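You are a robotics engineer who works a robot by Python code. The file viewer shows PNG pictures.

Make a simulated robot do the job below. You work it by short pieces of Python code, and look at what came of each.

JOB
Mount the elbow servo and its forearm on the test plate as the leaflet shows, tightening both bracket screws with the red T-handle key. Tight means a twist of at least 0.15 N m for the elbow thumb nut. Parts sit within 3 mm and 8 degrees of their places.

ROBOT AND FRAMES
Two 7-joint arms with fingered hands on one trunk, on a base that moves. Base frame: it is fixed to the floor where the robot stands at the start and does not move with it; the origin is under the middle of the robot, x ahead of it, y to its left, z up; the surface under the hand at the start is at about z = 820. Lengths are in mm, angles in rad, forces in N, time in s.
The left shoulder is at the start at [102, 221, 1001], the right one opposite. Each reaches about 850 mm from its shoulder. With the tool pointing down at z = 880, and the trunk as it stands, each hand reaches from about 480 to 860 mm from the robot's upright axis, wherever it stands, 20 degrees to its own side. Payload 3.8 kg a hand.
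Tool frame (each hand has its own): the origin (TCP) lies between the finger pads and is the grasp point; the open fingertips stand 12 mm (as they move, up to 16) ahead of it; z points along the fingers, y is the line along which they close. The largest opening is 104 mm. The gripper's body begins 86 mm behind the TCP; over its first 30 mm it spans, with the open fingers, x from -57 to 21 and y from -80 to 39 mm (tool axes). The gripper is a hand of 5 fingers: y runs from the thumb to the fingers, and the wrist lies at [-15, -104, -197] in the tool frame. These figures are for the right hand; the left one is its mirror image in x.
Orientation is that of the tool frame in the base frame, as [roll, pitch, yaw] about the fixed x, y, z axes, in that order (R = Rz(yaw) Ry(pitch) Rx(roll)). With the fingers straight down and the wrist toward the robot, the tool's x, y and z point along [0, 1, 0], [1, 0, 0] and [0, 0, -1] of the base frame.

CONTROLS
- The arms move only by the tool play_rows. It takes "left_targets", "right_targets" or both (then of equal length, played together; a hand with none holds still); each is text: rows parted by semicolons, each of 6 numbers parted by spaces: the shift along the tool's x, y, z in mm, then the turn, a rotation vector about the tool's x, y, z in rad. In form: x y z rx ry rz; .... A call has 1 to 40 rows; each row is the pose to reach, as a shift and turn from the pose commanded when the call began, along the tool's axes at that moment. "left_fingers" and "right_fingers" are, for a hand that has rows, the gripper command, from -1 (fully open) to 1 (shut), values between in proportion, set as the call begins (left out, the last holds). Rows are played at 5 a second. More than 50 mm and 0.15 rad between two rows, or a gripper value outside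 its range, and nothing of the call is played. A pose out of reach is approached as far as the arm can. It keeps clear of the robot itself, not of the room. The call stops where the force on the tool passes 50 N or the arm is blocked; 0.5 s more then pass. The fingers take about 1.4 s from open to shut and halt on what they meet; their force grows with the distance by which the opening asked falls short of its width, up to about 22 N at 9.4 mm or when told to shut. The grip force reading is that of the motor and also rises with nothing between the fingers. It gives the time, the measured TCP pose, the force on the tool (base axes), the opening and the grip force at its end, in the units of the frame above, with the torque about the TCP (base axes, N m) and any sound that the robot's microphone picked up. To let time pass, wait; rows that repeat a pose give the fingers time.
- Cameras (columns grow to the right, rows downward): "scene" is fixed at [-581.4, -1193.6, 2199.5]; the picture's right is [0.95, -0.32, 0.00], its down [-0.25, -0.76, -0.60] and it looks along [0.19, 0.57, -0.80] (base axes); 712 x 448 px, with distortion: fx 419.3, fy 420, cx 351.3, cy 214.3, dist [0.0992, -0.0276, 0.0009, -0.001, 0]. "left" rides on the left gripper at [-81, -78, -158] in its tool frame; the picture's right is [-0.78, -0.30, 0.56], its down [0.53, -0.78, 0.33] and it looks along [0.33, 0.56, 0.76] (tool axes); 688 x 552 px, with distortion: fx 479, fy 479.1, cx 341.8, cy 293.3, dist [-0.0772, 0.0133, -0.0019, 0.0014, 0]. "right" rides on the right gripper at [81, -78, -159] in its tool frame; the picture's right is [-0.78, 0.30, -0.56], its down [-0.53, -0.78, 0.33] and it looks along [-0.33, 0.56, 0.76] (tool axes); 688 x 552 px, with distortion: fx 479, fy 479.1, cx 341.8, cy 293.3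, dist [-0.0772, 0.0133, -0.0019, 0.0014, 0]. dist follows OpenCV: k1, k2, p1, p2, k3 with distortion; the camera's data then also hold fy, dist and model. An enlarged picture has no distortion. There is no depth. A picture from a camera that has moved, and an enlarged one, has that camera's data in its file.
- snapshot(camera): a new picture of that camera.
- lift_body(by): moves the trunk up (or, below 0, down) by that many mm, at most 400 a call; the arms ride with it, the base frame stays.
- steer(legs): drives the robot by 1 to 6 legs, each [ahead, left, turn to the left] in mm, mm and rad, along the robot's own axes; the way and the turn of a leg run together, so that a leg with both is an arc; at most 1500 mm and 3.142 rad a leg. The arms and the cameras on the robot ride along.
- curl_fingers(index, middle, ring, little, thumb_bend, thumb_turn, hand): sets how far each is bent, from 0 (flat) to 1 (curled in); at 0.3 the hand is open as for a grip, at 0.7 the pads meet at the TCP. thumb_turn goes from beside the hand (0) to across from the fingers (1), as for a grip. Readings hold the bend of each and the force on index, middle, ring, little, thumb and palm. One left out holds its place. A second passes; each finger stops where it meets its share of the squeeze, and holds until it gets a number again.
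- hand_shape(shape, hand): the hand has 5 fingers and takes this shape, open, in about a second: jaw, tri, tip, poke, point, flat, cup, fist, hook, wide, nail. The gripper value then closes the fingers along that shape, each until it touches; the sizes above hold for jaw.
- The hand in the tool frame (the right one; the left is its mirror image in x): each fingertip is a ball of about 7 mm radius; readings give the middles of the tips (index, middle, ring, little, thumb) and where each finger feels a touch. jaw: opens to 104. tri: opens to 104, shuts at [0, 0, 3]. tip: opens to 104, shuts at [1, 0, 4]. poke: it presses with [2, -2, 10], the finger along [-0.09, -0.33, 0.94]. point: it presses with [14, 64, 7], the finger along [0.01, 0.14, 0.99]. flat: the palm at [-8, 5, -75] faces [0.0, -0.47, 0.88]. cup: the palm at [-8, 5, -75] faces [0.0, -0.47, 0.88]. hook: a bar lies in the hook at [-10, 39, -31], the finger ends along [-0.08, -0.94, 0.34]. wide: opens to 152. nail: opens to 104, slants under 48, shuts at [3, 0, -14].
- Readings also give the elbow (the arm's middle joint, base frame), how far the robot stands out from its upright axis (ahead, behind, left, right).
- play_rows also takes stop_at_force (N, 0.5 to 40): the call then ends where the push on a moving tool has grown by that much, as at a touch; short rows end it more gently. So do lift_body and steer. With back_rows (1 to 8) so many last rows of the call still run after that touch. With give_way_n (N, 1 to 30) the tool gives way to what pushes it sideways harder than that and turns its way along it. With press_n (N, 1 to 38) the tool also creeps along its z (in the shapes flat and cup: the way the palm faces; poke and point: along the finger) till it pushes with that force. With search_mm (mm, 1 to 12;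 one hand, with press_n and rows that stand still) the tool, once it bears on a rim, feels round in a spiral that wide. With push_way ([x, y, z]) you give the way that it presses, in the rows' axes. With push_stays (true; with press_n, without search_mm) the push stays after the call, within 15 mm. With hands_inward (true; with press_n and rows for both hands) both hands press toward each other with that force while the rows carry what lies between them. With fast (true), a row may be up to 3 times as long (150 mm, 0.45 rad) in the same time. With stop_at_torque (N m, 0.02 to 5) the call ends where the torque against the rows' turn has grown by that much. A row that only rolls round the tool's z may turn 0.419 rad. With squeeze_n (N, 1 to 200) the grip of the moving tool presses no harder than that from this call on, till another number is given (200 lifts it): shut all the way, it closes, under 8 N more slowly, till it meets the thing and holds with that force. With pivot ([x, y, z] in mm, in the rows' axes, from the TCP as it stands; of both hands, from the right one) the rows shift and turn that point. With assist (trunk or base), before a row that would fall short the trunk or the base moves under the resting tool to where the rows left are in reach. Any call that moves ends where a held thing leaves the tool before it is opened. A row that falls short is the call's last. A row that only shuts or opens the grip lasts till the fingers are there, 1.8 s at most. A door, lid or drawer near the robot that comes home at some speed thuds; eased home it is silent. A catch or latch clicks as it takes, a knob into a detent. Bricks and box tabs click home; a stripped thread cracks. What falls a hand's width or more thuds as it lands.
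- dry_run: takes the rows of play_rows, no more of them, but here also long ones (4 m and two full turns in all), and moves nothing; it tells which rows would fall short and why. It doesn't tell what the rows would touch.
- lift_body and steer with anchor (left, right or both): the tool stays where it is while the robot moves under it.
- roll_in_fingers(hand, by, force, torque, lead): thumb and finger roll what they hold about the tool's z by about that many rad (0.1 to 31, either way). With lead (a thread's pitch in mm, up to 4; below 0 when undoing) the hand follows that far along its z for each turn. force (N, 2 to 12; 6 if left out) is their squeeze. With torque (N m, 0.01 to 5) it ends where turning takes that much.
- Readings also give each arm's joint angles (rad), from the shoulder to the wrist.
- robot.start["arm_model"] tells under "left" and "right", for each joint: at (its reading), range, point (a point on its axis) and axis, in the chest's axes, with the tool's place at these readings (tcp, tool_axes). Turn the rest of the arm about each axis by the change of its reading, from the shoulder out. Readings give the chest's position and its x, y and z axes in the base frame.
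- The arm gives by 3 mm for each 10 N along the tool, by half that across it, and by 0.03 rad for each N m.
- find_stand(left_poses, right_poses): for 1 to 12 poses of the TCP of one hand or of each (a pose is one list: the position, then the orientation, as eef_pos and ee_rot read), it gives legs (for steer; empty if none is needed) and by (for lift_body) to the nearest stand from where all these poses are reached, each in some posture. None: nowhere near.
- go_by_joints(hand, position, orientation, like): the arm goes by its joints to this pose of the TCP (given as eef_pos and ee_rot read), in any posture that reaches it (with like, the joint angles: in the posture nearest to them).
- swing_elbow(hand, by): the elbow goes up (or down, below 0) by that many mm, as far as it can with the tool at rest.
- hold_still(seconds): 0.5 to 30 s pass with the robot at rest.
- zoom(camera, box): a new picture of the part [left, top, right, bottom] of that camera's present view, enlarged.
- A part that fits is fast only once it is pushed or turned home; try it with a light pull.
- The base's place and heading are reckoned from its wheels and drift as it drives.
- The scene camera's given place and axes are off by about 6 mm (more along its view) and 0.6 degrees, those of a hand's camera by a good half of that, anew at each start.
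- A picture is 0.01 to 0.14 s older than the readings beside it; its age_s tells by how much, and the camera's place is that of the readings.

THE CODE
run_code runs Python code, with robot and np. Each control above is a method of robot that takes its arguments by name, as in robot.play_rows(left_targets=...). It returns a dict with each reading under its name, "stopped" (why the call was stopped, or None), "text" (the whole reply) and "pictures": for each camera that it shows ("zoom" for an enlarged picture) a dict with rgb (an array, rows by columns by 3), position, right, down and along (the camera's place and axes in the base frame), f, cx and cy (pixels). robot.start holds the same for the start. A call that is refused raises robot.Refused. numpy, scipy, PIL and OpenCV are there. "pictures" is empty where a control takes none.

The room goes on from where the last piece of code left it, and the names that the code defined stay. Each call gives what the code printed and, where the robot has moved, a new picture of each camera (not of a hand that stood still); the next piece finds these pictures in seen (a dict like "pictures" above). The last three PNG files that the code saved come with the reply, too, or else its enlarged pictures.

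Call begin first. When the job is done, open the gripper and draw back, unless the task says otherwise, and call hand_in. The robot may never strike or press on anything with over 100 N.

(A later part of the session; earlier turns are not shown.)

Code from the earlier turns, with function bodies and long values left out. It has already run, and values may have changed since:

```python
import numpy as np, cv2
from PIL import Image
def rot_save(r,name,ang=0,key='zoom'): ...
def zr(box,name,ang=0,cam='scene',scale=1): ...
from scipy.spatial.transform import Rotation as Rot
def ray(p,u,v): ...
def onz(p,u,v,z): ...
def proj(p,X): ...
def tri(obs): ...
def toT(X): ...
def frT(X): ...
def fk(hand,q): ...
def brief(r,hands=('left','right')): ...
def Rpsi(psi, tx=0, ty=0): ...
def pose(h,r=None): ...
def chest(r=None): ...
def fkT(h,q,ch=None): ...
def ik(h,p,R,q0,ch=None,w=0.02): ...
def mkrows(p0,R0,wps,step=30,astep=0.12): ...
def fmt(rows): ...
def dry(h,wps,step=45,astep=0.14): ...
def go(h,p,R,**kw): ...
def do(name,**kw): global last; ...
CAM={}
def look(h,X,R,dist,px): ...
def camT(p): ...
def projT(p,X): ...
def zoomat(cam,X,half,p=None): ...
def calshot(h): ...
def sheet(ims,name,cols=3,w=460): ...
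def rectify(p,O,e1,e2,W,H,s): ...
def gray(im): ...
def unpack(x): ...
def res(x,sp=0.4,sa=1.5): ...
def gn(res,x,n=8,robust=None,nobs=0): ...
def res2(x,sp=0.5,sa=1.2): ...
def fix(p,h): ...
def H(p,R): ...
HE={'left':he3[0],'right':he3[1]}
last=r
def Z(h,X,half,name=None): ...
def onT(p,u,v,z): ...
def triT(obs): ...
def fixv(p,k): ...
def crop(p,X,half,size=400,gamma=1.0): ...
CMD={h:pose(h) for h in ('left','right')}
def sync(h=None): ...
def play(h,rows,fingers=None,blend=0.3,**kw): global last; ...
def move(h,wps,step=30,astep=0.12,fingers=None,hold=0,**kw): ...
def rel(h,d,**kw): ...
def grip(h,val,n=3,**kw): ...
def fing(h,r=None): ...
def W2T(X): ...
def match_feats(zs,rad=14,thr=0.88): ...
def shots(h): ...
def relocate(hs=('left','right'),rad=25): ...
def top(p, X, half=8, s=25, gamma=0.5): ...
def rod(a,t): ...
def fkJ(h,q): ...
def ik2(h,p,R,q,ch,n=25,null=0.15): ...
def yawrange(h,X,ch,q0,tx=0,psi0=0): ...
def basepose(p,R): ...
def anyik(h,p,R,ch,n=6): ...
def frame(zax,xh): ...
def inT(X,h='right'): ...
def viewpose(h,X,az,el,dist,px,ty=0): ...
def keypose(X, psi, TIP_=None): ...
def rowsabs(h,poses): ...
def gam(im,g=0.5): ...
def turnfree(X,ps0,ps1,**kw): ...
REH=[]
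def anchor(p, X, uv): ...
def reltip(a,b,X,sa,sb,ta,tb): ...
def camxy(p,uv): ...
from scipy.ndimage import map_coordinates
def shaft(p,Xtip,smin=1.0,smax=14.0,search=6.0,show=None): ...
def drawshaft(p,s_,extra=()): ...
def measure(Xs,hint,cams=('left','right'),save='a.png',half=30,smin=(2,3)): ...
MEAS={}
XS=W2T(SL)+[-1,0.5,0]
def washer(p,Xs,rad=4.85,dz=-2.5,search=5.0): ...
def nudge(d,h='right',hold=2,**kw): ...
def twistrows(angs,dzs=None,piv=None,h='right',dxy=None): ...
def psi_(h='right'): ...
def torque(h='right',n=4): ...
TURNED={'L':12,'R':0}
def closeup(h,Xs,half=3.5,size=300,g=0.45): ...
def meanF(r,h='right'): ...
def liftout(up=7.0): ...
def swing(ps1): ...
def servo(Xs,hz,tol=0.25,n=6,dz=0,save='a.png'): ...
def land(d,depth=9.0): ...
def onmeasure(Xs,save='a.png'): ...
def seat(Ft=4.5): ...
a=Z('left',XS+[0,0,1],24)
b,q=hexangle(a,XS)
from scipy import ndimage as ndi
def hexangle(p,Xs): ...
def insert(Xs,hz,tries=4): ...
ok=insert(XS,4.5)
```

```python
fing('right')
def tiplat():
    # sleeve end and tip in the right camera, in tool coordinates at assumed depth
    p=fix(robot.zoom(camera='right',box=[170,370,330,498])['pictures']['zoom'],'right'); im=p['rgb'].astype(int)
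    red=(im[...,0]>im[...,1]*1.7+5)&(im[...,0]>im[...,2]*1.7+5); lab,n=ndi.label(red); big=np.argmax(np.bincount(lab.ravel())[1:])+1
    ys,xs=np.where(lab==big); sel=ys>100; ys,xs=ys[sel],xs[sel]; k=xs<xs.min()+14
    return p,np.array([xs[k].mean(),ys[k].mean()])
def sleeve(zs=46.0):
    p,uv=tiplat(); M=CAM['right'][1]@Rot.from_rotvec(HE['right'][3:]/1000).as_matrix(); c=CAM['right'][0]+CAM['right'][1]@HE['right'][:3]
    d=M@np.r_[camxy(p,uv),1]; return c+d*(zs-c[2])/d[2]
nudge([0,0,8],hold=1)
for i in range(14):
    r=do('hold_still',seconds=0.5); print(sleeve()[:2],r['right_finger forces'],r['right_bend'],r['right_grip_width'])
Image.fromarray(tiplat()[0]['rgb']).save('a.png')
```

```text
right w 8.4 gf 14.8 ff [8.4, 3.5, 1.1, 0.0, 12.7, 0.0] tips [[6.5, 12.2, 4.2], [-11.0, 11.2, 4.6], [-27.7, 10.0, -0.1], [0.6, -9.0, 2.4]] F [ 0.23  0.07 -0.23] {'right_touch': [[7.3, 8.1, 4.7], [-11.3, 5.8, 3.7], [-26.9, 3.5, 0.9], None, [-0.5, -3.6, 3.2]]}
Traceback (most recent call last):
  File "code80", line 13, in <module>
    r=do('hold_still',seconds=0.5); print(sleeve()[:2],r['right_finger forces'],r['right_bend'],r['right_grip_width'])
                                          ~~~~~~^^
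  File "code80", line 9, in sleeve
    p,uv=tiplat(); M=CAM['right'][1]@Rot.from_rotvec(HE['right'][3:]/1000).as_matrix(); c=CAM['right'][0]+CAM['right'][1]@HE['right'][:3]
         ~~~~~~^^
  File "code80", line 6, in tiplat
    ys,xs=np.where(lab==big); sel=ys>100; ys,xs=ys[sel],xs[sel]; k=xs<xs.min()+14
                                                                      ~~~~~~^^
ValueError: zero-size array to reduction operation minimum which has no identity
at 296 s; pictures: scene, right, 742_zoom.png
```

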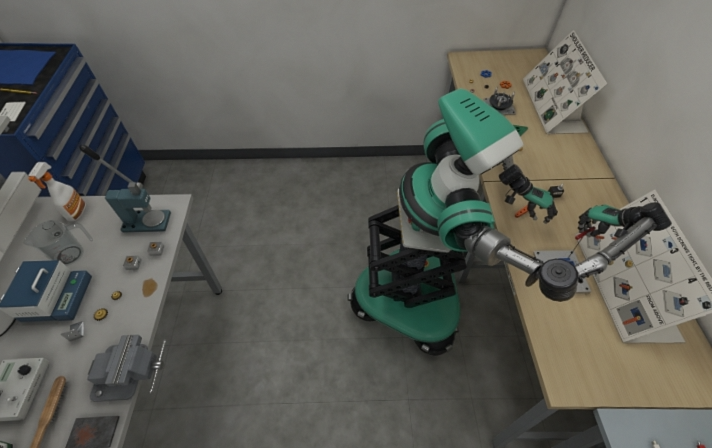

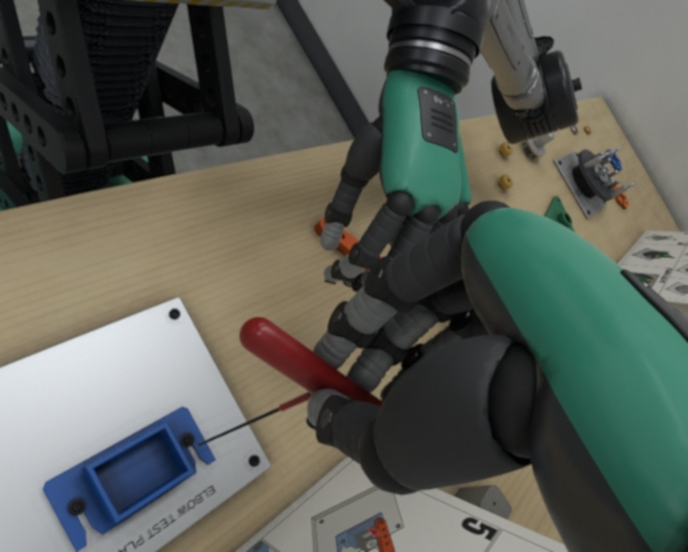

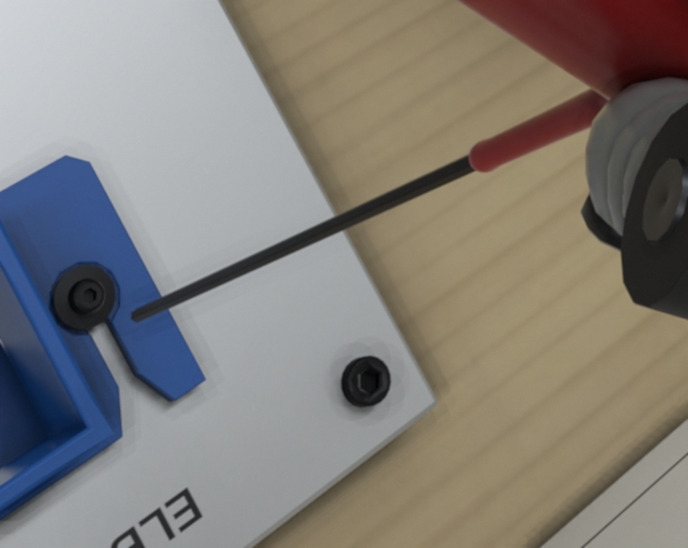

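```python
def tiplat():
    p=fix(robot.zoom(camera='right',box=[170,370,330,498])['pictures']['zoom'],'right'); im=cv2.GaussianBlur(p['rgb'].astype(np.float32),(0,0),1)
    red=np.clip((im[...,0]-1.6*im[...,1])/10,0,1)*(im[...,1]<1.4*im[...,2]+3); red[:70]=0; red[:,560:]=0
    ys,xs=np.where(red>0.5); x0=np.percentile(xs,1); k=(xs<x0+22)
    return p,np.array([xs[k].mean(),ys[k].mean()])
def logsway(n=12):
    for i in range(n):
        r=do('hold_still',seconds=0.5); print(sleeve()[:2],r['right_finger forces'],r['right_bend'],r['right_grip_width'])
logsway(16)
```

```text
[ 0.66 -0.52] [8.1, 3.1, 1.1, 0.1, 12.4, 0.0] [0.66, 0.67, 0.68, 0.7, 0.67, 1.0] 8.3
[ 0.65 -0.53] [8.1, 3.2, 1.1, 0.0, 12.4, 0.0] [0.66, 0.67, 0.68, 0.7, 0.67, 1.0] 8.3
[ 0.66 -0.52] [8.1, 3.2, 1.1, 0.0, 12.3, 0.1] [0.66, 0.67, 0.68, 0.7, 0.67, 1.0] 8.3
[ 0.66 -0.52] [8.0, 3.2, 1.1, 0.0, 12.4, 0.0] [0.66, 0.67, 0.68, 0.7, 0.67, 1.0] 8.3
[ 0.65 -0.52] [7.9, 3.2, 1.1, 0.0, 12.4, 0.0] [0.66, 0.67, 0.68, 0.7, 0.67, 1.0] 8.3
[ 0.66 -0.52] [8.0, 3.3, 1.2, 0.1, 12.4, 0.0] [0.66, 0.67, 0.68, 0.7, 0.67, 1.0] 8.3
[ 0.66 -0.52] [8.1, 3.2, 1.1, 0.1, 12.4, 0.0] [0.66, 0.67, 0.68, 0.7, 0.67, 1.0] 8.3
[ 0.94 -0.76] [7.6, 3.3, 1.3, 0.1, 12.5, 0.1] [0.66, 0.67, 0.67, 0.7, 0.67, 1.0] 8.0
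[ 0.95 -0.76] [7.7, 3.4, 1.3, 0.1, 12.3, 0.0] [0.66, 0.67, 0.67, 0.7, 0.67, 1.0] 8.0
[ 1.04 -0.79] [7.8, 3.3, 1.3, 0.1, 12.3, 0.1] [0.66, 0.67, 0.67, 0.7, 0.67, 1.0] 8.1
[ 1.04 -0.79] [7.8, 3.3, 1.2, 0.0, 12.5, 0.1] [0.66, 0.67, 0.67, 0.7, 0.67, 1.0] 8.1
[ 1.04 -0.79] [7.8, 3.2, 1.2, 0.0, 12.3, 0.0] [0.66, 0.67, 0.67, 0.7, 0.67, 1.0] 8.1
[ 1.04 -0.79] [7.8, 3.3, 1.2, 0.0, 12.3, 0.0] [0.66, 0.67, 0.67, 0.7, 0.67, 1.0] 8.1
[ 1.04 -0.79] [8.0, 3.3, 1.2, 0.0, 12.3, 0.0] [0.66, 0.67, 0.67, 0.7, 0.67, 1.0] 8.1
[ 1.04 -0.79] [7.8, 3.3, 1.1, 0.1, 12.3, 0.0] [0.66, 0.67, 0.67, 0.7, 0.67, 1.0] 8.1
[ 1.04 -0.79] [7.8, 3.3, 1.3, 0.0, 12.3, 0.0] [0.66, 0.67, 0.67, 0.7, 0.67, 1.0] 8.1
at 304 s; pictures: scene, 771_zoom.png, 773_zoom.png, 775_zoom.png
```

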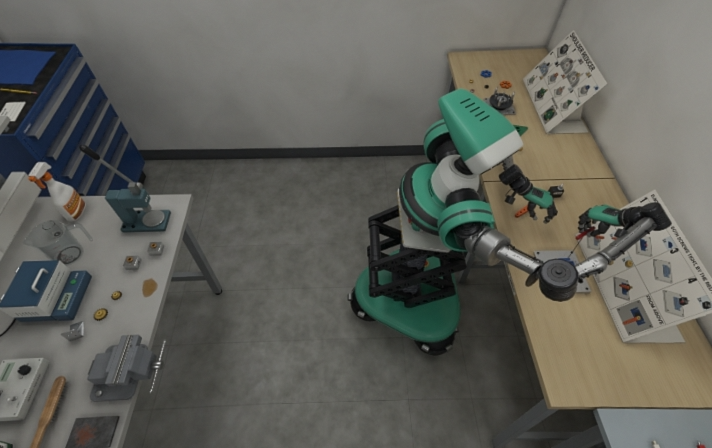

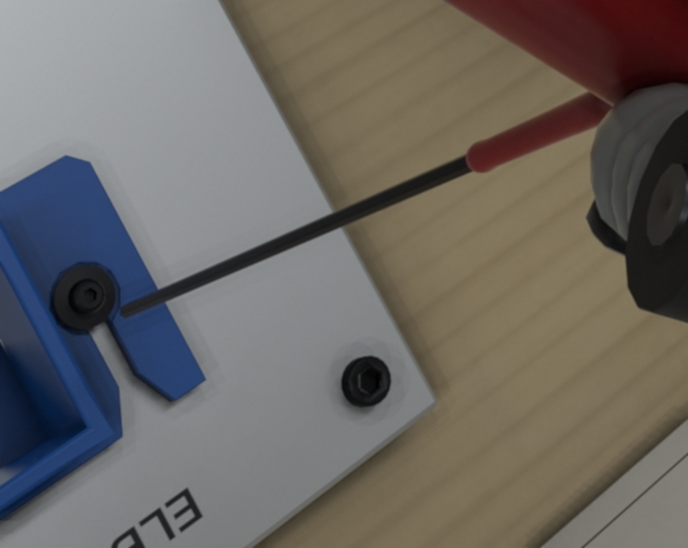

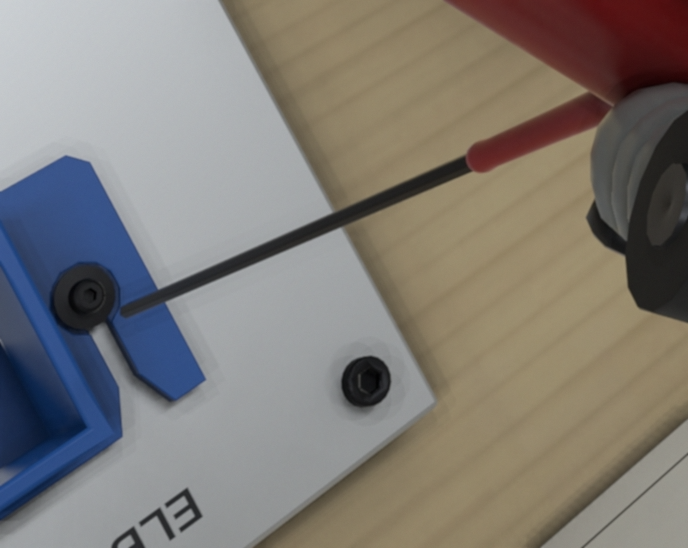

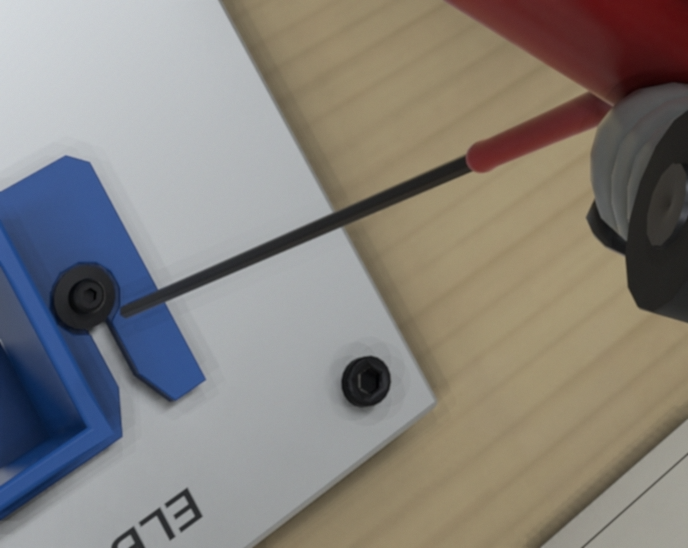

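```python
def keyline(Xs,hz,search=12.0):
    planes=[]
    for h in ('left','right'):
        p=Z(h,np.array(Xs)+[0,0,12],50); uv,ws,C=washer(p,Xs); q=anchor(p,C,uv)
        s_=shaft(q,np.array(Xs)+[0,0,hz],4,22,search=search)
        o,d1=ray(q,*s_['pt']);_,d2=ray(q,*(s_['pt']+100*s_['d'])); n=toT(np.cross(d1,d2)); n/=np.linalg.norm(n); planes.append((n,n@toT(o))); MEAS[h]=drawshaft(q,s_,[uv])
    Y=np.linalg.solve(np.array([planes[0][0],planes[1][0],[0,0,1]]),[planes[0][1],planes[1][1],Xs[2]+hz]); ax=np.cross(planes[0][0],planes[1][0]); ax/=ax[2]
    return Y-Xs,ax
def upright(Xs,hz,dz=0):
    d,ax=keyline(Xs,hz); print(' keyline',d,np.round(ax,3).tolist())
    if np.hypot(*d[:2])>14 or np.hypot(*ax[:2])>0.12: print('implausible'); return None
    Q=Rot.align_vectors([[0,0,1.]],[ax/np.linalg.norm(ax)])[0].as_matrix(); p,R=CMD['right']; tip=Xs+d
    tgt=(tip+Q@(p-tip)+[-d[0],-d[1],dz],Q@R)
    rows=mkrows(p,R,[tgt],3,0.02); return play('right',rows+[rows[-1]]*3,blend=0)
upright(XS,11.0); d,ax=keyline(XS,11.0); print(d,np.round(ax,3).tolist()); sheet([MEAS['left'],MEAS['right']],'a.png',2,600); print(psi_(),pose('right')[0],CMD['right'][0])
```

```text
keyline [ 4.23 -1.1  11.  ] [-0.027, 0.013, 1.0]
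[ 0.26  0.55 11.  ] [-0.007, -0.004, 1.0]
124.91095648089694 [ 589.48 -484.63 1019.3 ] [ 590.09 -484.   1019.4 ]
at 305 s; pictures: scene, a.png
```

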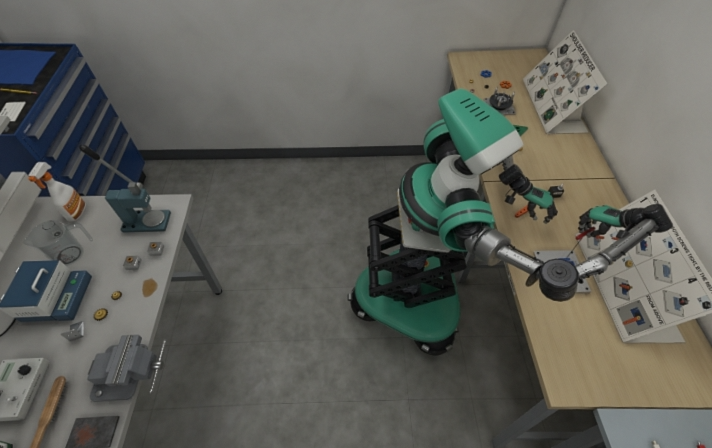

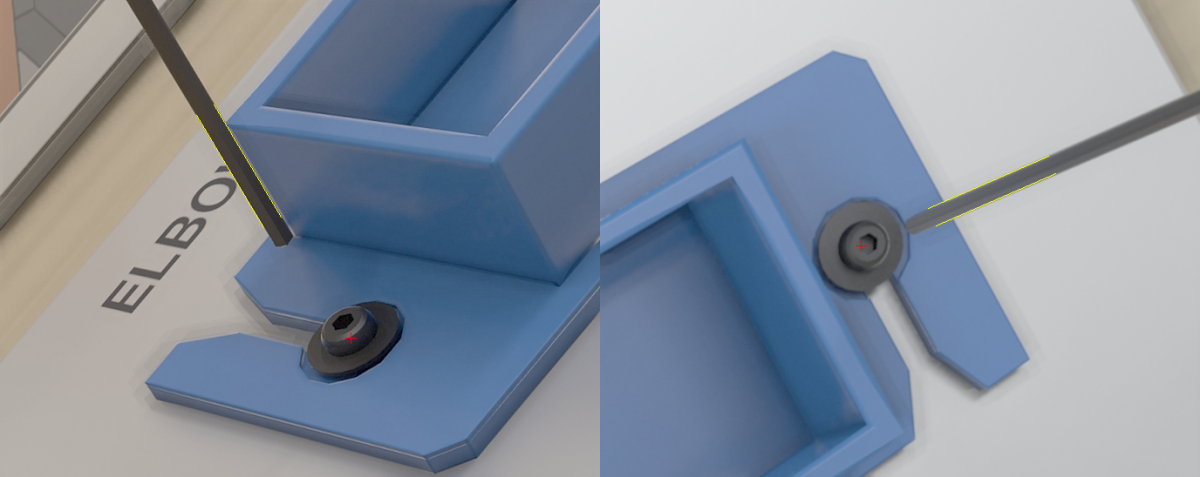

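```python
def play(h,rows,fingers=None,blend=0.3,**kw):
    global last
    a={h+'_targets':fmt(rows)}
    if fingers is not None: a[h+'_fingers']=fingers
    r=robot.play_rows(**a,**kw); last=r
    p0,R0=CMD[h]; w=rows[-1]; pp=p0+R0@w[:3]; RR=R0@Rot.from_rotvec(w[3:]).as_matrix()
    pm,Rm=pose(h); F=np.linalg.norm(r[h+'_force'])
    if r['stopped'] or 'press_n' in kw or 'give_way_n' in kw or 'pivot' in kw or (np.linalg.norm(pm-pp)>7 and F<6): CMD[h]=(pm,Rm)
    else:
        b=blend if F<2.5 else 0
        CMD[h]=(pp+(pm-pp)*b,RR@Rot.from_rotvec(Rot.from_matrix(RR.T@Rm).as_rotvec()*b).as_matrix())
    if any('sound' in k for k in r): print('SOUND',{k:v for k,v in r.items() if 'sound' in k})
    return r
def tapin(Xs,ztop,n=14,first=None):
    """ztop: commanded TCP z at which the tip just touches the head. Start hovering above."""
    d=first
    for i in range(n):
        z=CMD['right'][0][2]; mv=-d[:2]*(1.0 if np.hypot(*d[:2])>0.8 else 0.8)
        zu=max(ztop+(1.5 if np.hypot(*d[:2])<2.5 else 2.5),z); zd=ztop-1.1
        zs=[zu,zu,zu,zu]+list(np.arange(zu-1.2,zd,-1.2))+[zd]*4; xy=[np.zeros(2)]*2+[mv]*(len(zs)-2)
        r=play('right',twistrows([0]*len(zs),[q-z for q in zs],dxy=xy),blend=0); F=meanF(r)[2]
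        d,ax,info=onmeasure(Xs); e=np.hypot(*d[:2]); print(' tap',i,'d',d[:2],'F %.1f'%F,'z %.1f'%pose('right')[0][2],[x[1] for x in info])
        if min(x[0] for x in info)<0.45 or e>7: return False,ztop
        if min(x[1] for x in info)<0.08:
            nudge([0,0,8],hold=1); d,ax=keyline(Xs,7.0); print('  re-found',d); 
            if np.hypot(*d[:2])>12: return False,ztop
            continue
        if e<0.55 and F>0.9:
            angs=[4,8,4,0,-4,-8,-4,0,0,0,0]
            r=play('right',twistrows(angs),blend=0); F1=meanF(r)[2]; d,ax,info=onmeasure(Xs); e=np.hypot(*d[:2]); print('   twist d',d[:2],'F %.1f'%F1)
            if F1<0.9 and e<0.55: return True,ztop
        elif e<0.55: return True,ztop
        elif e<1.8: ztop+=np.clip((F-2.3)/2.2,-0.8,0.8)*0.6
    return False,ztop
ztop=1005.0
nudge([-d[0],-d[1],ztop+3-CMD['right'][0][2]],hold=3); d,ax,info,_=measure(XS,np.array([0,0,3.])); print(d)
ok,ztop=tapin(XS,ztop,first=d); print(ok,ztop)
```

```text
[-0.25  0.35  3.  ]
 tap 0 d [ 0.21 -0.33] F 2.9 z 1004.5 [0.319, 0.246]
   twist d [ 0.11 -0.3 ] F 1.2
 tap 1 d [1.38 0.34] F 4.6 z 1005.5 [0.368, 0.264]
 tap 2 d [-0.65  0.24] F 2.8 z 1005.1 [0.309, 0.244]
 tap 3 d [0.01 0.23] F 2.3 z 1005.6 [0.317, 0.242]
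   twist d [-0.18 -0.06] F 1.2
 tap 4 d [0.38 0.57] F 3.1 z 1005.4 [0.331, 0.237]
 tap 5 d [-2.69 -0.09] F 1.9 z 1004.8 [0.262, 0.237]
 tap 6 d [-0.22  0.36] F 2.2 z 1004.5 [0.324, 0.228]
   twist d [0.8  1.84] F 2.4
 tap 7 d [0.27 1.09] F 2.4 z 1004.2 [0.36, 0.262]
 tap 8 d [-0.97 -1.7 ] F 1.8 z 1005.4 [0.247, 0.261]
 tap 9 d [ 0.31 -0.19] F 0.1 z 1003.5 [0.32, 0.252]
True 1005.8618181818182
at 335 s; pictures: scene, right, a.png
```

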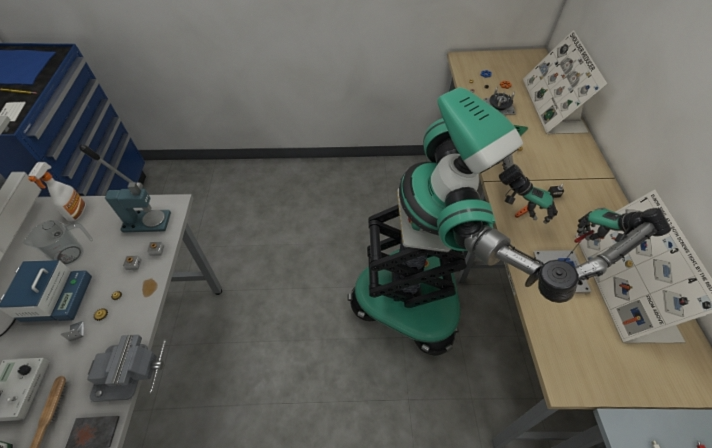

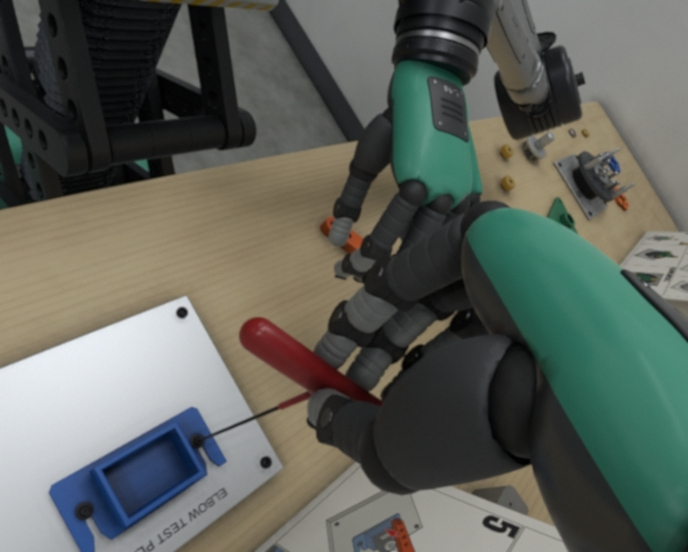

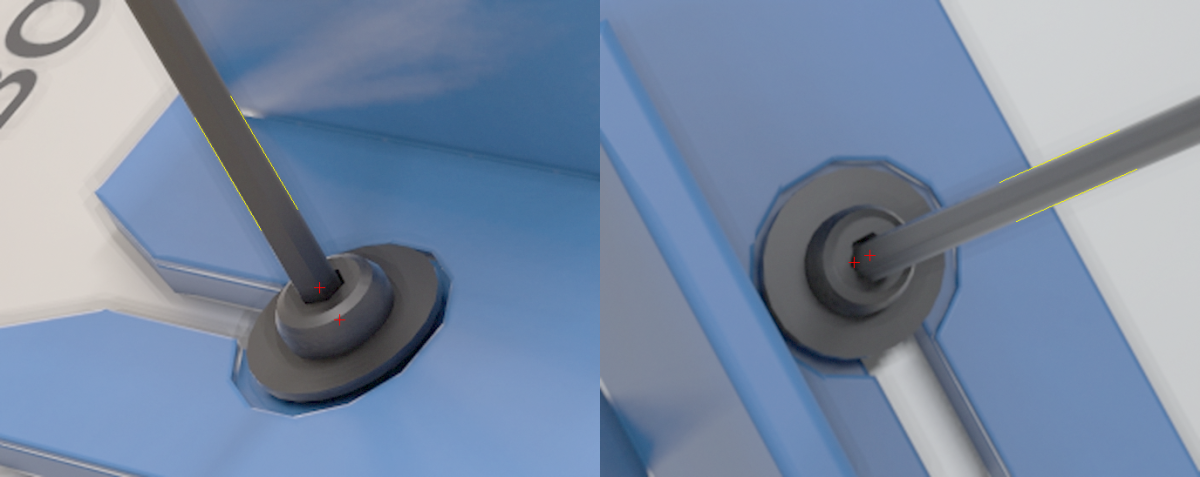

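```python
def stroke(Xs,ps_end,key,tq=0.15,chunk=45):
    while psi_()>ps_end+1:
        ps=psi_(); da=min(chunk,ps-ps_end); n=int(np.ceil(da/5)); angs=list(-np.linspace(0,da,n+1)[1:])
        r=play('right',twistrows(angs),blend=0,stop_at_torque=tq); st_=r['stopped']
        T,F=torque(n=2); TURNED[key]+=ps-psi_()
        b=Z('right',Xs+[0,0,2],24); uv,ws,C=washer(b,Xs); q=anchor(b,C,uv); s_=shaft(q,Xs,8,19); t0=projT(q,Xs)[0]; lat=np.cross(np.r_[s_['d'],0],np.r_[t0-s_['pt'],0])[2]/s_['sc']
        print(' psi %.0f'%psi_(),'Tz %.3f'%T[2],'F',F,'z %.1f'%pose('right')[0][2],'lat %.2f'%lat,last['right_finger forces'],st_ or '')
        if st_: return 'stop'
        if abs(lat)>0.8: return 'out'
        if F[2]<3: nudge([0,0,-0.6],hold=0)
        if F[2]>7.5: nudge([0,0,0.6],hold=0)
    return 'end'
seat(); print(onmeasure(XS)[:2])
res_=stroke(XS,-95,'L'); print(res_,TURNED)
Z('left',XS+[0,0,2],24,'b.png');
```

```text
seated F 5.02 z 1003.6999999999999
(array([ 0.3 , -0.19,  0.  ]), array([-0.  , -0.01,  1.  ]))
 psi 80 Tz 0.000 F [ 0.02 -0.07  4.61] z 1003.4 lat 0.13 [9.0, 3.3, 2.2, 0.0, 14.6, 0.0] 
 psi 35 Tz -0.010 F [-0.05 -0.03  3.45] z 1003.4 lat -0.02 [8.8, 2.0, 2.4, 0.0, 13.6, 0.0] 
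 psi -10 Tz 0.025 F [-0.02 -0.07  4.84] z 1004.0 lat 0.14 [8.6, 2.3, 2.6, 0.1, 13.7, 0.0] 
 psi -55 Tz 0.035 F [ 0.15 -0.05  5.69] z 1003.8 lat 0.16 [8.7, 2.6, 2.8, 0.0, 13.9, 0.0] 
 psi -95 Tz 0.020 F [ 0.15 -0.16  6.17] z 1003.3 lat 0.31 [8.9, 2.0, 2.7, 0.0, 13.4, 0.0] 
end {'L': np.float64(411.7768380688496), 'R': 0}
at 355 s; pictures: scene, right, a.png, b.png
```

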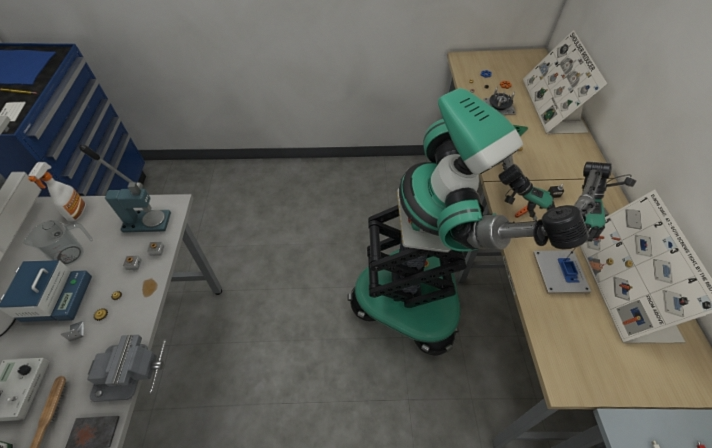

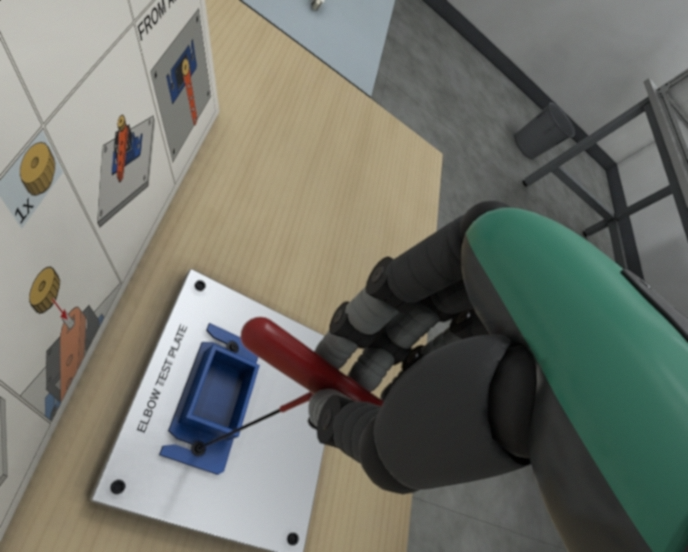

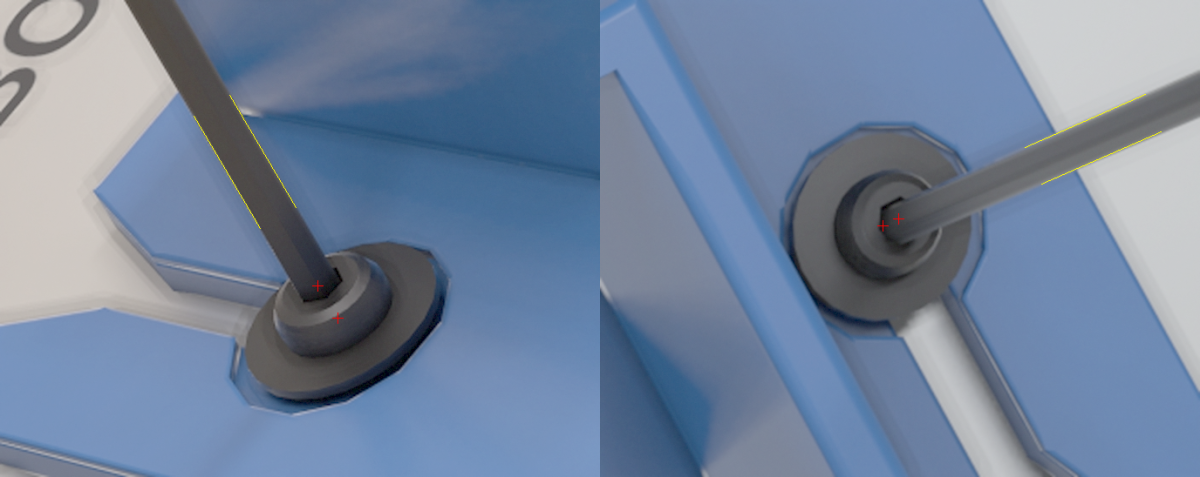

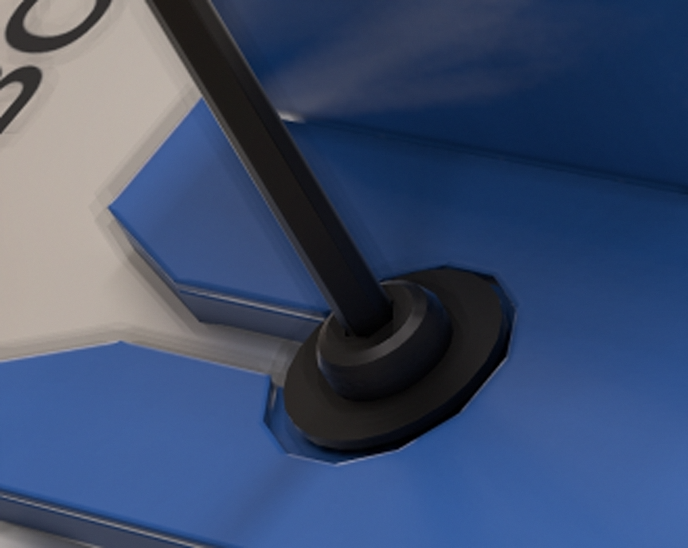

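```python
def reinsert(Xs,ztop,lift=True,pmax=142):
    if lift:
        liftout(ztop+8-CMD['right'][0][2])
    r=swing(115)
    if r['stopped']: print(r['stopped']); return False,ztop
    hz=CMD['right'][0][2]-ztop
    if upright(Xs,hz) is None: return False,ztop
    ha=hexangle(Z('left',Xs+[0,0,1],24),Xs); print(' hex',ha)
    if ha is None or not 3.3<ha[1]<4.7: return False,ztop
    ps=pmax-((pmax-(ha[0]-KH))%60); 
    if abs(ps-psi_())>1: swing(ps)
    d,ax=keyline(Xs,hz); print(' psi %.1f'%psi_(),d)
    if np.hypot(*d[:2])>10: return False,ztop
    nudge([-d[0],-d[1],ztop+3-CMD['right'][0][2]],hold=3); d,ax,info,_=measure(Xs,np.array([0,0,3.]))
    return tapin(Xs,ztop,first=d)
def tapin(Xs,ztop,n=16,first=None):
    d=first
    for i in range(n):
        z=CMD['right'][0][2]; mv=-d[:2]*(1.0 if np.hypot(*d[:2])>0.8 else 0.8)
        zu=max(ztop+(1.5 if np.hypot(*d[:2])<2.5 else 2.5),z); zd=ztop-1.1
        zs=[zu,zu,zu,zu]+list(np.arange(zu-1.2,zd,-1.2))+[zd]*4; xy=[np.zeros(2)]*2+[mv]*(len(zs)-2)
        r=play('right',twistrows([0]*len(zs),[q-z for q in zs],dxy=xy),blend=0); F=meanF(r)[2]
        d,ax,info=onmeasure(Xs); e=np.hypot(*d[:2]); print(' tap',i,'d',d[:2],'F %.1f'%F,'z %.1f'%pose('right')[0][2])
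        if min(x[0] for x in info)<0.45 or e>7: return False,ztop
        if min(x[1] for x in info)<0.08:
            nudge([0,0,8],hold=1); d,ax=keyline(Xs,7.0); print('  re-found',d); 
            if np.hypot(*d[:2])>12: return False,ztop
            continue
        if e<0.6:
            if F<1.2: nudge([0,0,-1.0],hold=1)
            angs=[4,8,4,0,-4,-8,-4,0,0,0,0]
            r=play('right',twistrows(angs),blend=0); F1=meanF(r)[2]; d,ax,info=onmeasure(Xs); e=np.hypot(*d[:2]); print('   twist d',d[:2],'F %.1f'%F1)
            if e<0.5:
                # test: a sideways pull of the hand with a twist must not carry the tip away
                seat(3.5); sh=np.array([1.5,-1.5]); angs=[0,5,10,5,0,-5,-10,-5,0,0]
                r=play('right',twistrows(angs,dxy=[sh]*len(angs)),blend=0); d,ax,info=onmeasure(Xs); e=np.hypot(*d[:2]); print('   test d',d[:2],'z %.1f'%pose('right')[0][2])
                if e<0.6:
                    nudge([-sh[0],-sh[1],0],hold=0); return True,ztop
        elif e<1.8: ztop+=np.clip((F-2.3)/2.2,-0.8,0.8)*0.6
    return False,ztop
KH=25.0
ok,ztop=reinsert(XS,1005.2); print(ok,ztop)
if ok:
    seat(); res_=stroke(XS,-95,'L'); print(res_,TURNED)
Z('left',XS+[0,0,2],24,'b.png');
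```

```text
keyline [0.34 0.4  8.  ] [0.001, -0.019, 1.0]
 hex (np.float64(8.969347416190848), np.float64(3.989375), np.complex128(-0.1-0.02j))
 psi 104.0 [ 1.91 -1.38  8.  ]
 tap 0 d [ 2.96 -1.75] F 4.4 z 1006.2
 tap 1 d [-0.64 -0.46] F 4.7 z 1005.9
 tap 2 d [ 0.36 -0.73] F 2.7 z 1006.4
 tap 3 d [-0.62 -0.47] F 3.4 z 1006.4
 tap 4 d [ 0.71 -0.91] F 2.2 z 1006.5
 tap 5 d [-0.07  0.12] F -0.2 z 1004.8
   twist d [-0.07 -0.15] F 1.2
 seated F 5.05 z 1004.0999999999999
   test d [ 0.21 -0.15] z 1003.7
True 1006.0754545454547
 seated F 5.88 z 1003.3999999999999
 psi 59 Tz 0.005 F [-0.14 -0.11  5.22] z 1004.2 lat -0.05 [7.4, 1.7, 2.0, 0.0, 11.1, 0.0] 
 psi 14 Tz 0.005 F [0.14 0.   3.52] z 1004.2 lat -0.21 [7.1, 1.7, 2.1, 0.0, 10.7, 0.0] 
 psi -31 Tz 0.010 F [-0.1   0.33  3.86] z 1003.6 lat -0.01 [7.6, 1.4, 1.9, 0.0, 10.8, 0.0] 
 psi -76 Tz -0.005 F [-0.05  0.46  4.08] z 1004.0 lat 0.01 [7.8, 1.6, 1.7, 0.1, 10.9, 0.1] 
 psi -95 Tz 0.035 F [ 0.15 -0.05  4.57] z 1003.9 lat -0.01 [7.8, 1.6, 1.8, 0.0, 11.1, 0.1] 
end {'L': np.float64(610.7461854850405), 'R': 0}
at 403 s; pictures: scene, right, a.png, b.png
```

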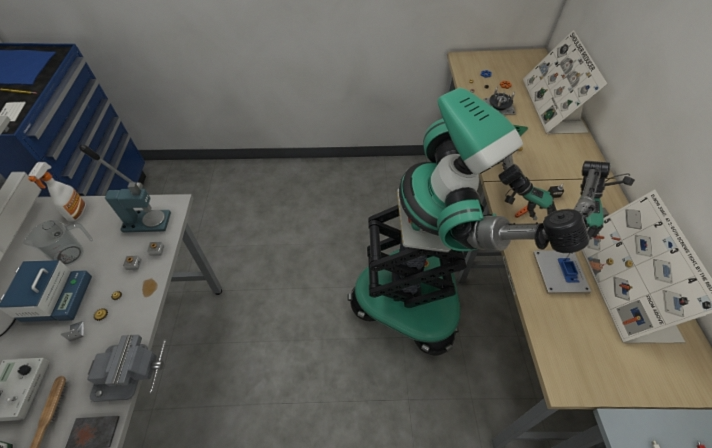

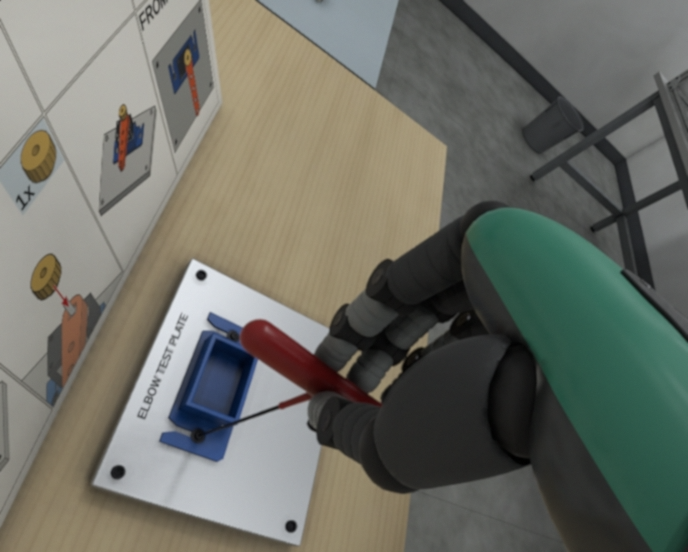

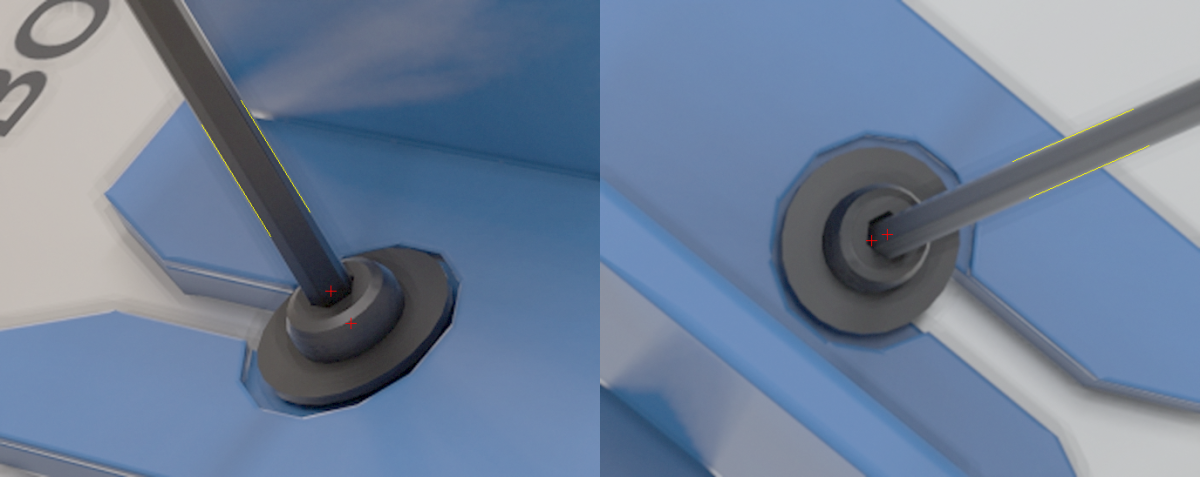

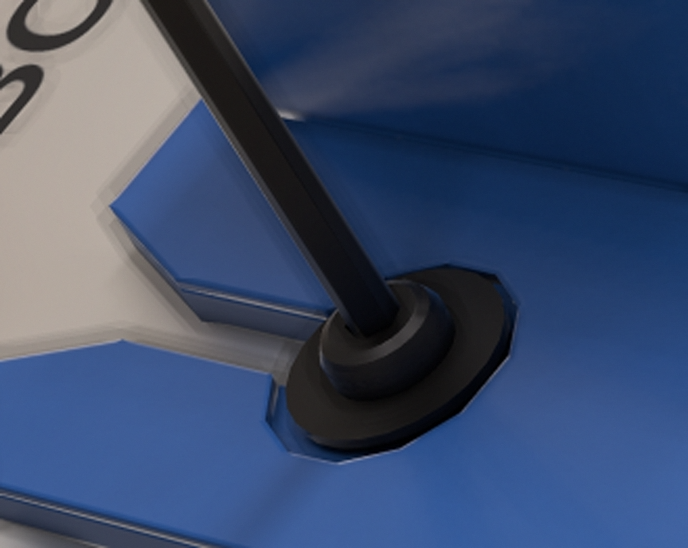

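```python
fing('right'); print(pose('right')[0],CMD['right'][0],sleeve())
r=play('right',twistrows([3,3]),blend=0)
def reseat(ztarget,loose=0.78):
    r=grip('right',loose,n=3,blend=0); fing('right'); print(pose('right')[0])
    for i in range(3):
        dz=ztarget-pose('right')[0][2]
        if dz>-0.4: break
        r=nudge([0,0,max(dz,-1.5)],hold=3); print('  ',pose('right')[0],meanF(r),r['right_finger forces'])
        if meanF(r)[2]>7: break
    for val in (0.87,0.96): r=grip('right',val,n=3,blend=0)
    fing('right'); print(pose('right')[0],CMD['right'][0],sleeve())
reseat(1001.0)
```

```text
right w 7.1 gf 12.4 ff [7.8, 1.6, 1.8, 0.0, 11.1, 0.1] tips [[6.1, 11.9, 4.3], [-10.9, 10.7, 4.0], [-28.5, 8.8, 1.6], [-1.0, -9.9, 3.4]] F [0.1  0.01 4.85] {'right_touch': [[6.0, 6.4, 5.7], [-10.6, 6.0, 4.7], [-27.4, 4.3, 2.4], None, [-0.9, -4.4, 3.3]]}
[ 588.   -479.54 1003.9 ] [ 588.47 -479.12 1002.41] [ 1.31  0.12 46.  ]
right w 11.3 gf 0.0 ff [0.4, 0.1, 0.1, 0.0, 0.3, 0.0] tips [[5.6, 13.3, 4.1], [-11.1, 12.8, 3.7], [-27.6, 10.3, 0.9], [0.0, -12.9, 3.2]] F [ 0.18 -0.13  0.83] {}
[ 588.61 -480.81 1003.9 ]
   [ 587.68 -479.85 1000.1 ] [ 0.12 -0.31  0.73] [0.3, 0.3, 0.0, 0.0, 0.6, 0.0]
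right w 8.2 gf 14.5 ff [8.9, 3.4, 1.7, 0.1, 14.3, 0.0] tips [[5.1, 12.6, 4.3], [-10.5, 10.9, 3.8], [-27.2, 8.0, -0.2], [1.3, -10.2, 2.1]] F [ 0.39 -0.24 -0.14] {'right_touch': [[6.4, 9.7, 2.7], [-10.4, 5.9, 3.0], [-26.9, 3.0, 1.5], None, [0.8, -5.0, 3.0]]}
[ 587.78 -479.82  999.8 ] [ 588.38 -479.09 1000.91] [ 0.5   2.03 46.  ]
at 409 s; pictures: scene, right, 987_zoom.png, 993_zoom.png
```

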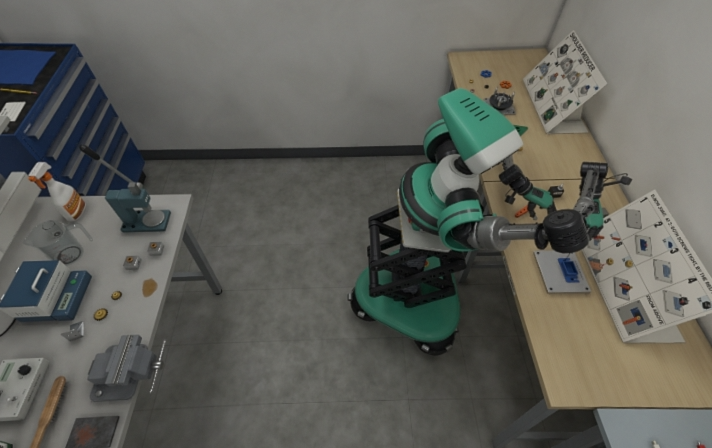

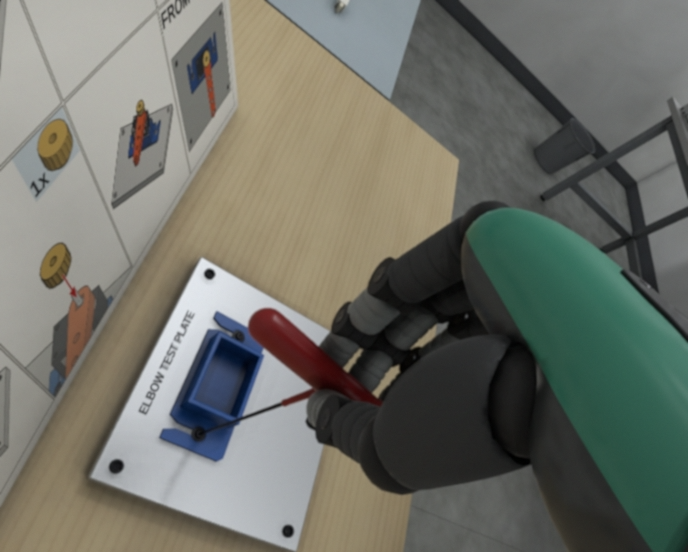

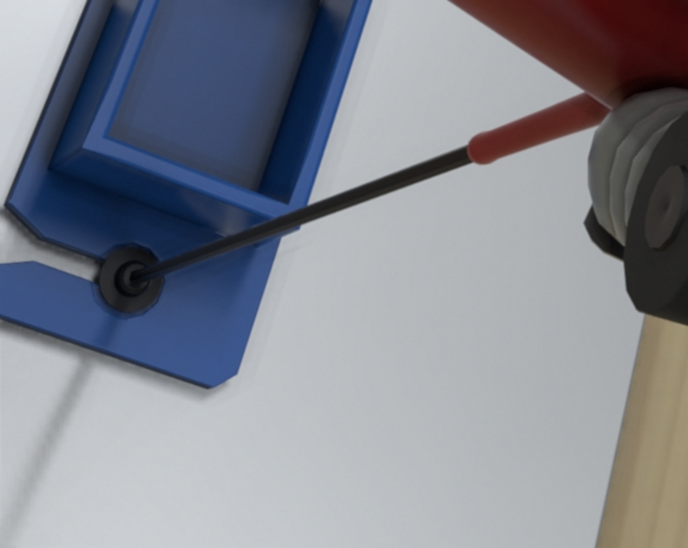

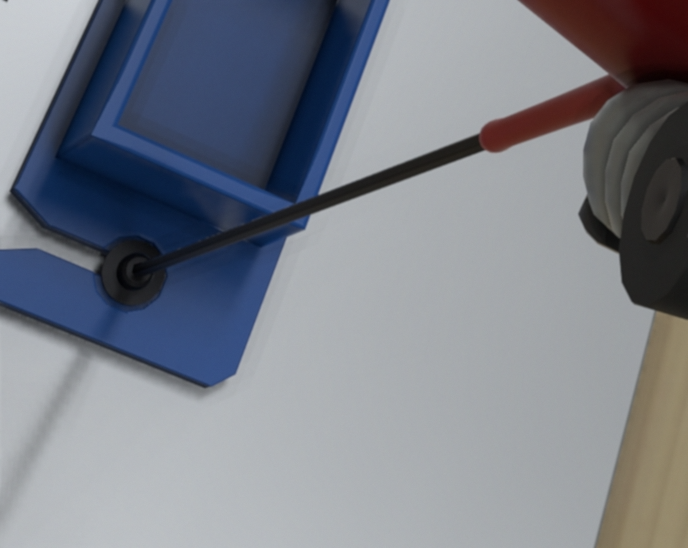

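```python
def sunk(p,ref,Xs,patch):
    out=[]
    for im in (ref,p):
        uv,ws,C=washer(im,Xs); q=anchor(im,C,uv); O=Xs+[22,14,-3.5]
        a,m=rectify(q,O,np.array([0,-1.,0]),np.array([-1.,0,0]),28,34,20); out.append(cv2.GaussianBlur(a.astype(np.float32),(0,0),1.5))
    y0,y1,x0,x1=patch; T_=out[0][y0:y1,x0:x1]; cc=cv2.matchTemplate(out[1],T_,cv2.TM_CCOEFF_NORMED); _,mx,_,(px,py)=cv2.minMaxLoc(cc)
    sh=np.array([-(py-y0),-(px-x0)])/20; v=camT(p)[0]-Xs; hv=v[:2]/np.linalg.norm(v[:2])
    return -(sh@hv)*v[2]/np.linalg.norm(v[:2]),sh,mx,out
a=Z('left',XS+[0,0,5],30); dz,sh,mx,out=sunk(a,REH[2][0],XS,(60,300,60,300)); print(dz,sh,mx)
Image.fromarray(gam(np.hstack(out))).save('a.png')
```

```text
0.42063915597583884 [ 0.45 -0.3 ] 0.995286762714386
at 409 s; pictures: a.png
```

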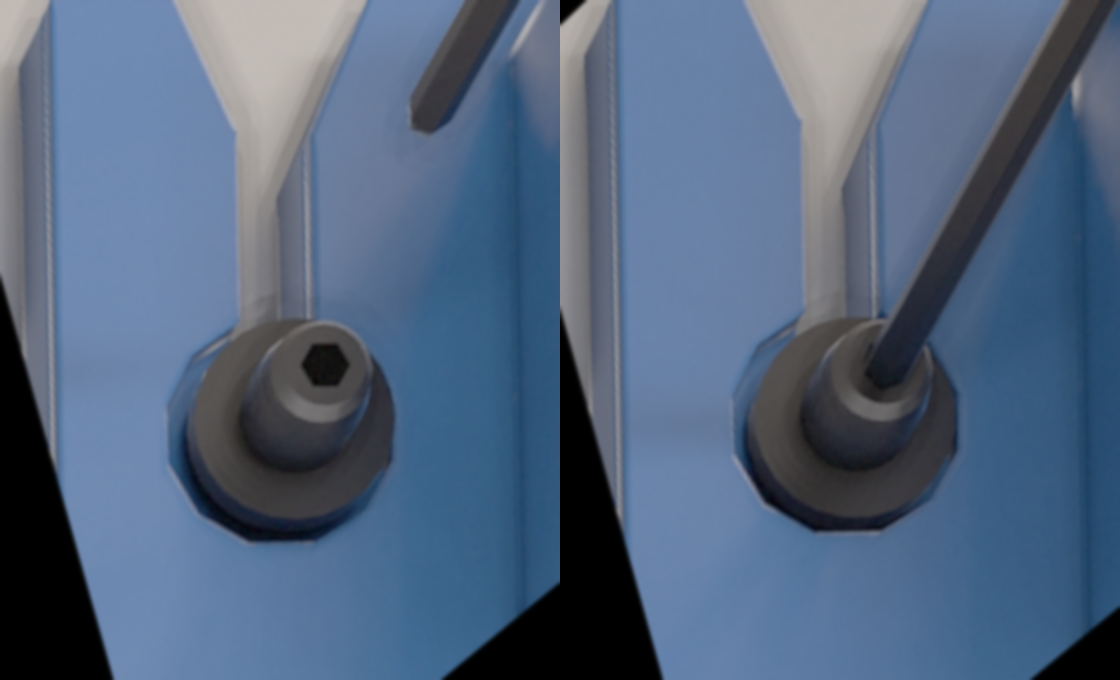

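```python
KH=21.0
REFL=REH[2][0]
ok,ztop=reinsert(XS,1002.5); print(ok,ztop)
if ok:
    seat(); ims=[]
    print('sunk',sunk(Z('left',XS+[0,0,5],30),REFL,XS,(60,300,60,300))[:3])
    p0=psi_()
    for pe in (p0-20,p0-40,p0-60,p0-80,p0-150,-95):
        res_=stroke(XS,pe,'L'); ims.append(closeup('left',XS)); print('sunk',sunk(Z('left',XS+[0,0,5],30),REFL,XS,(60,300,60,300))[:3])
        if res_!='end': break
    print(res_,TURNED); sheet(ims,'b.png',3,300)
```

```text
keyline [2.51 7.02 8.  ] [-0.032, -0.029, 1.0]
 hex None
False 1002.5
at 418 s; pictures: scene, right, 1000_zoom.png, 1002_zoom.png, 1005_zoom.png
```

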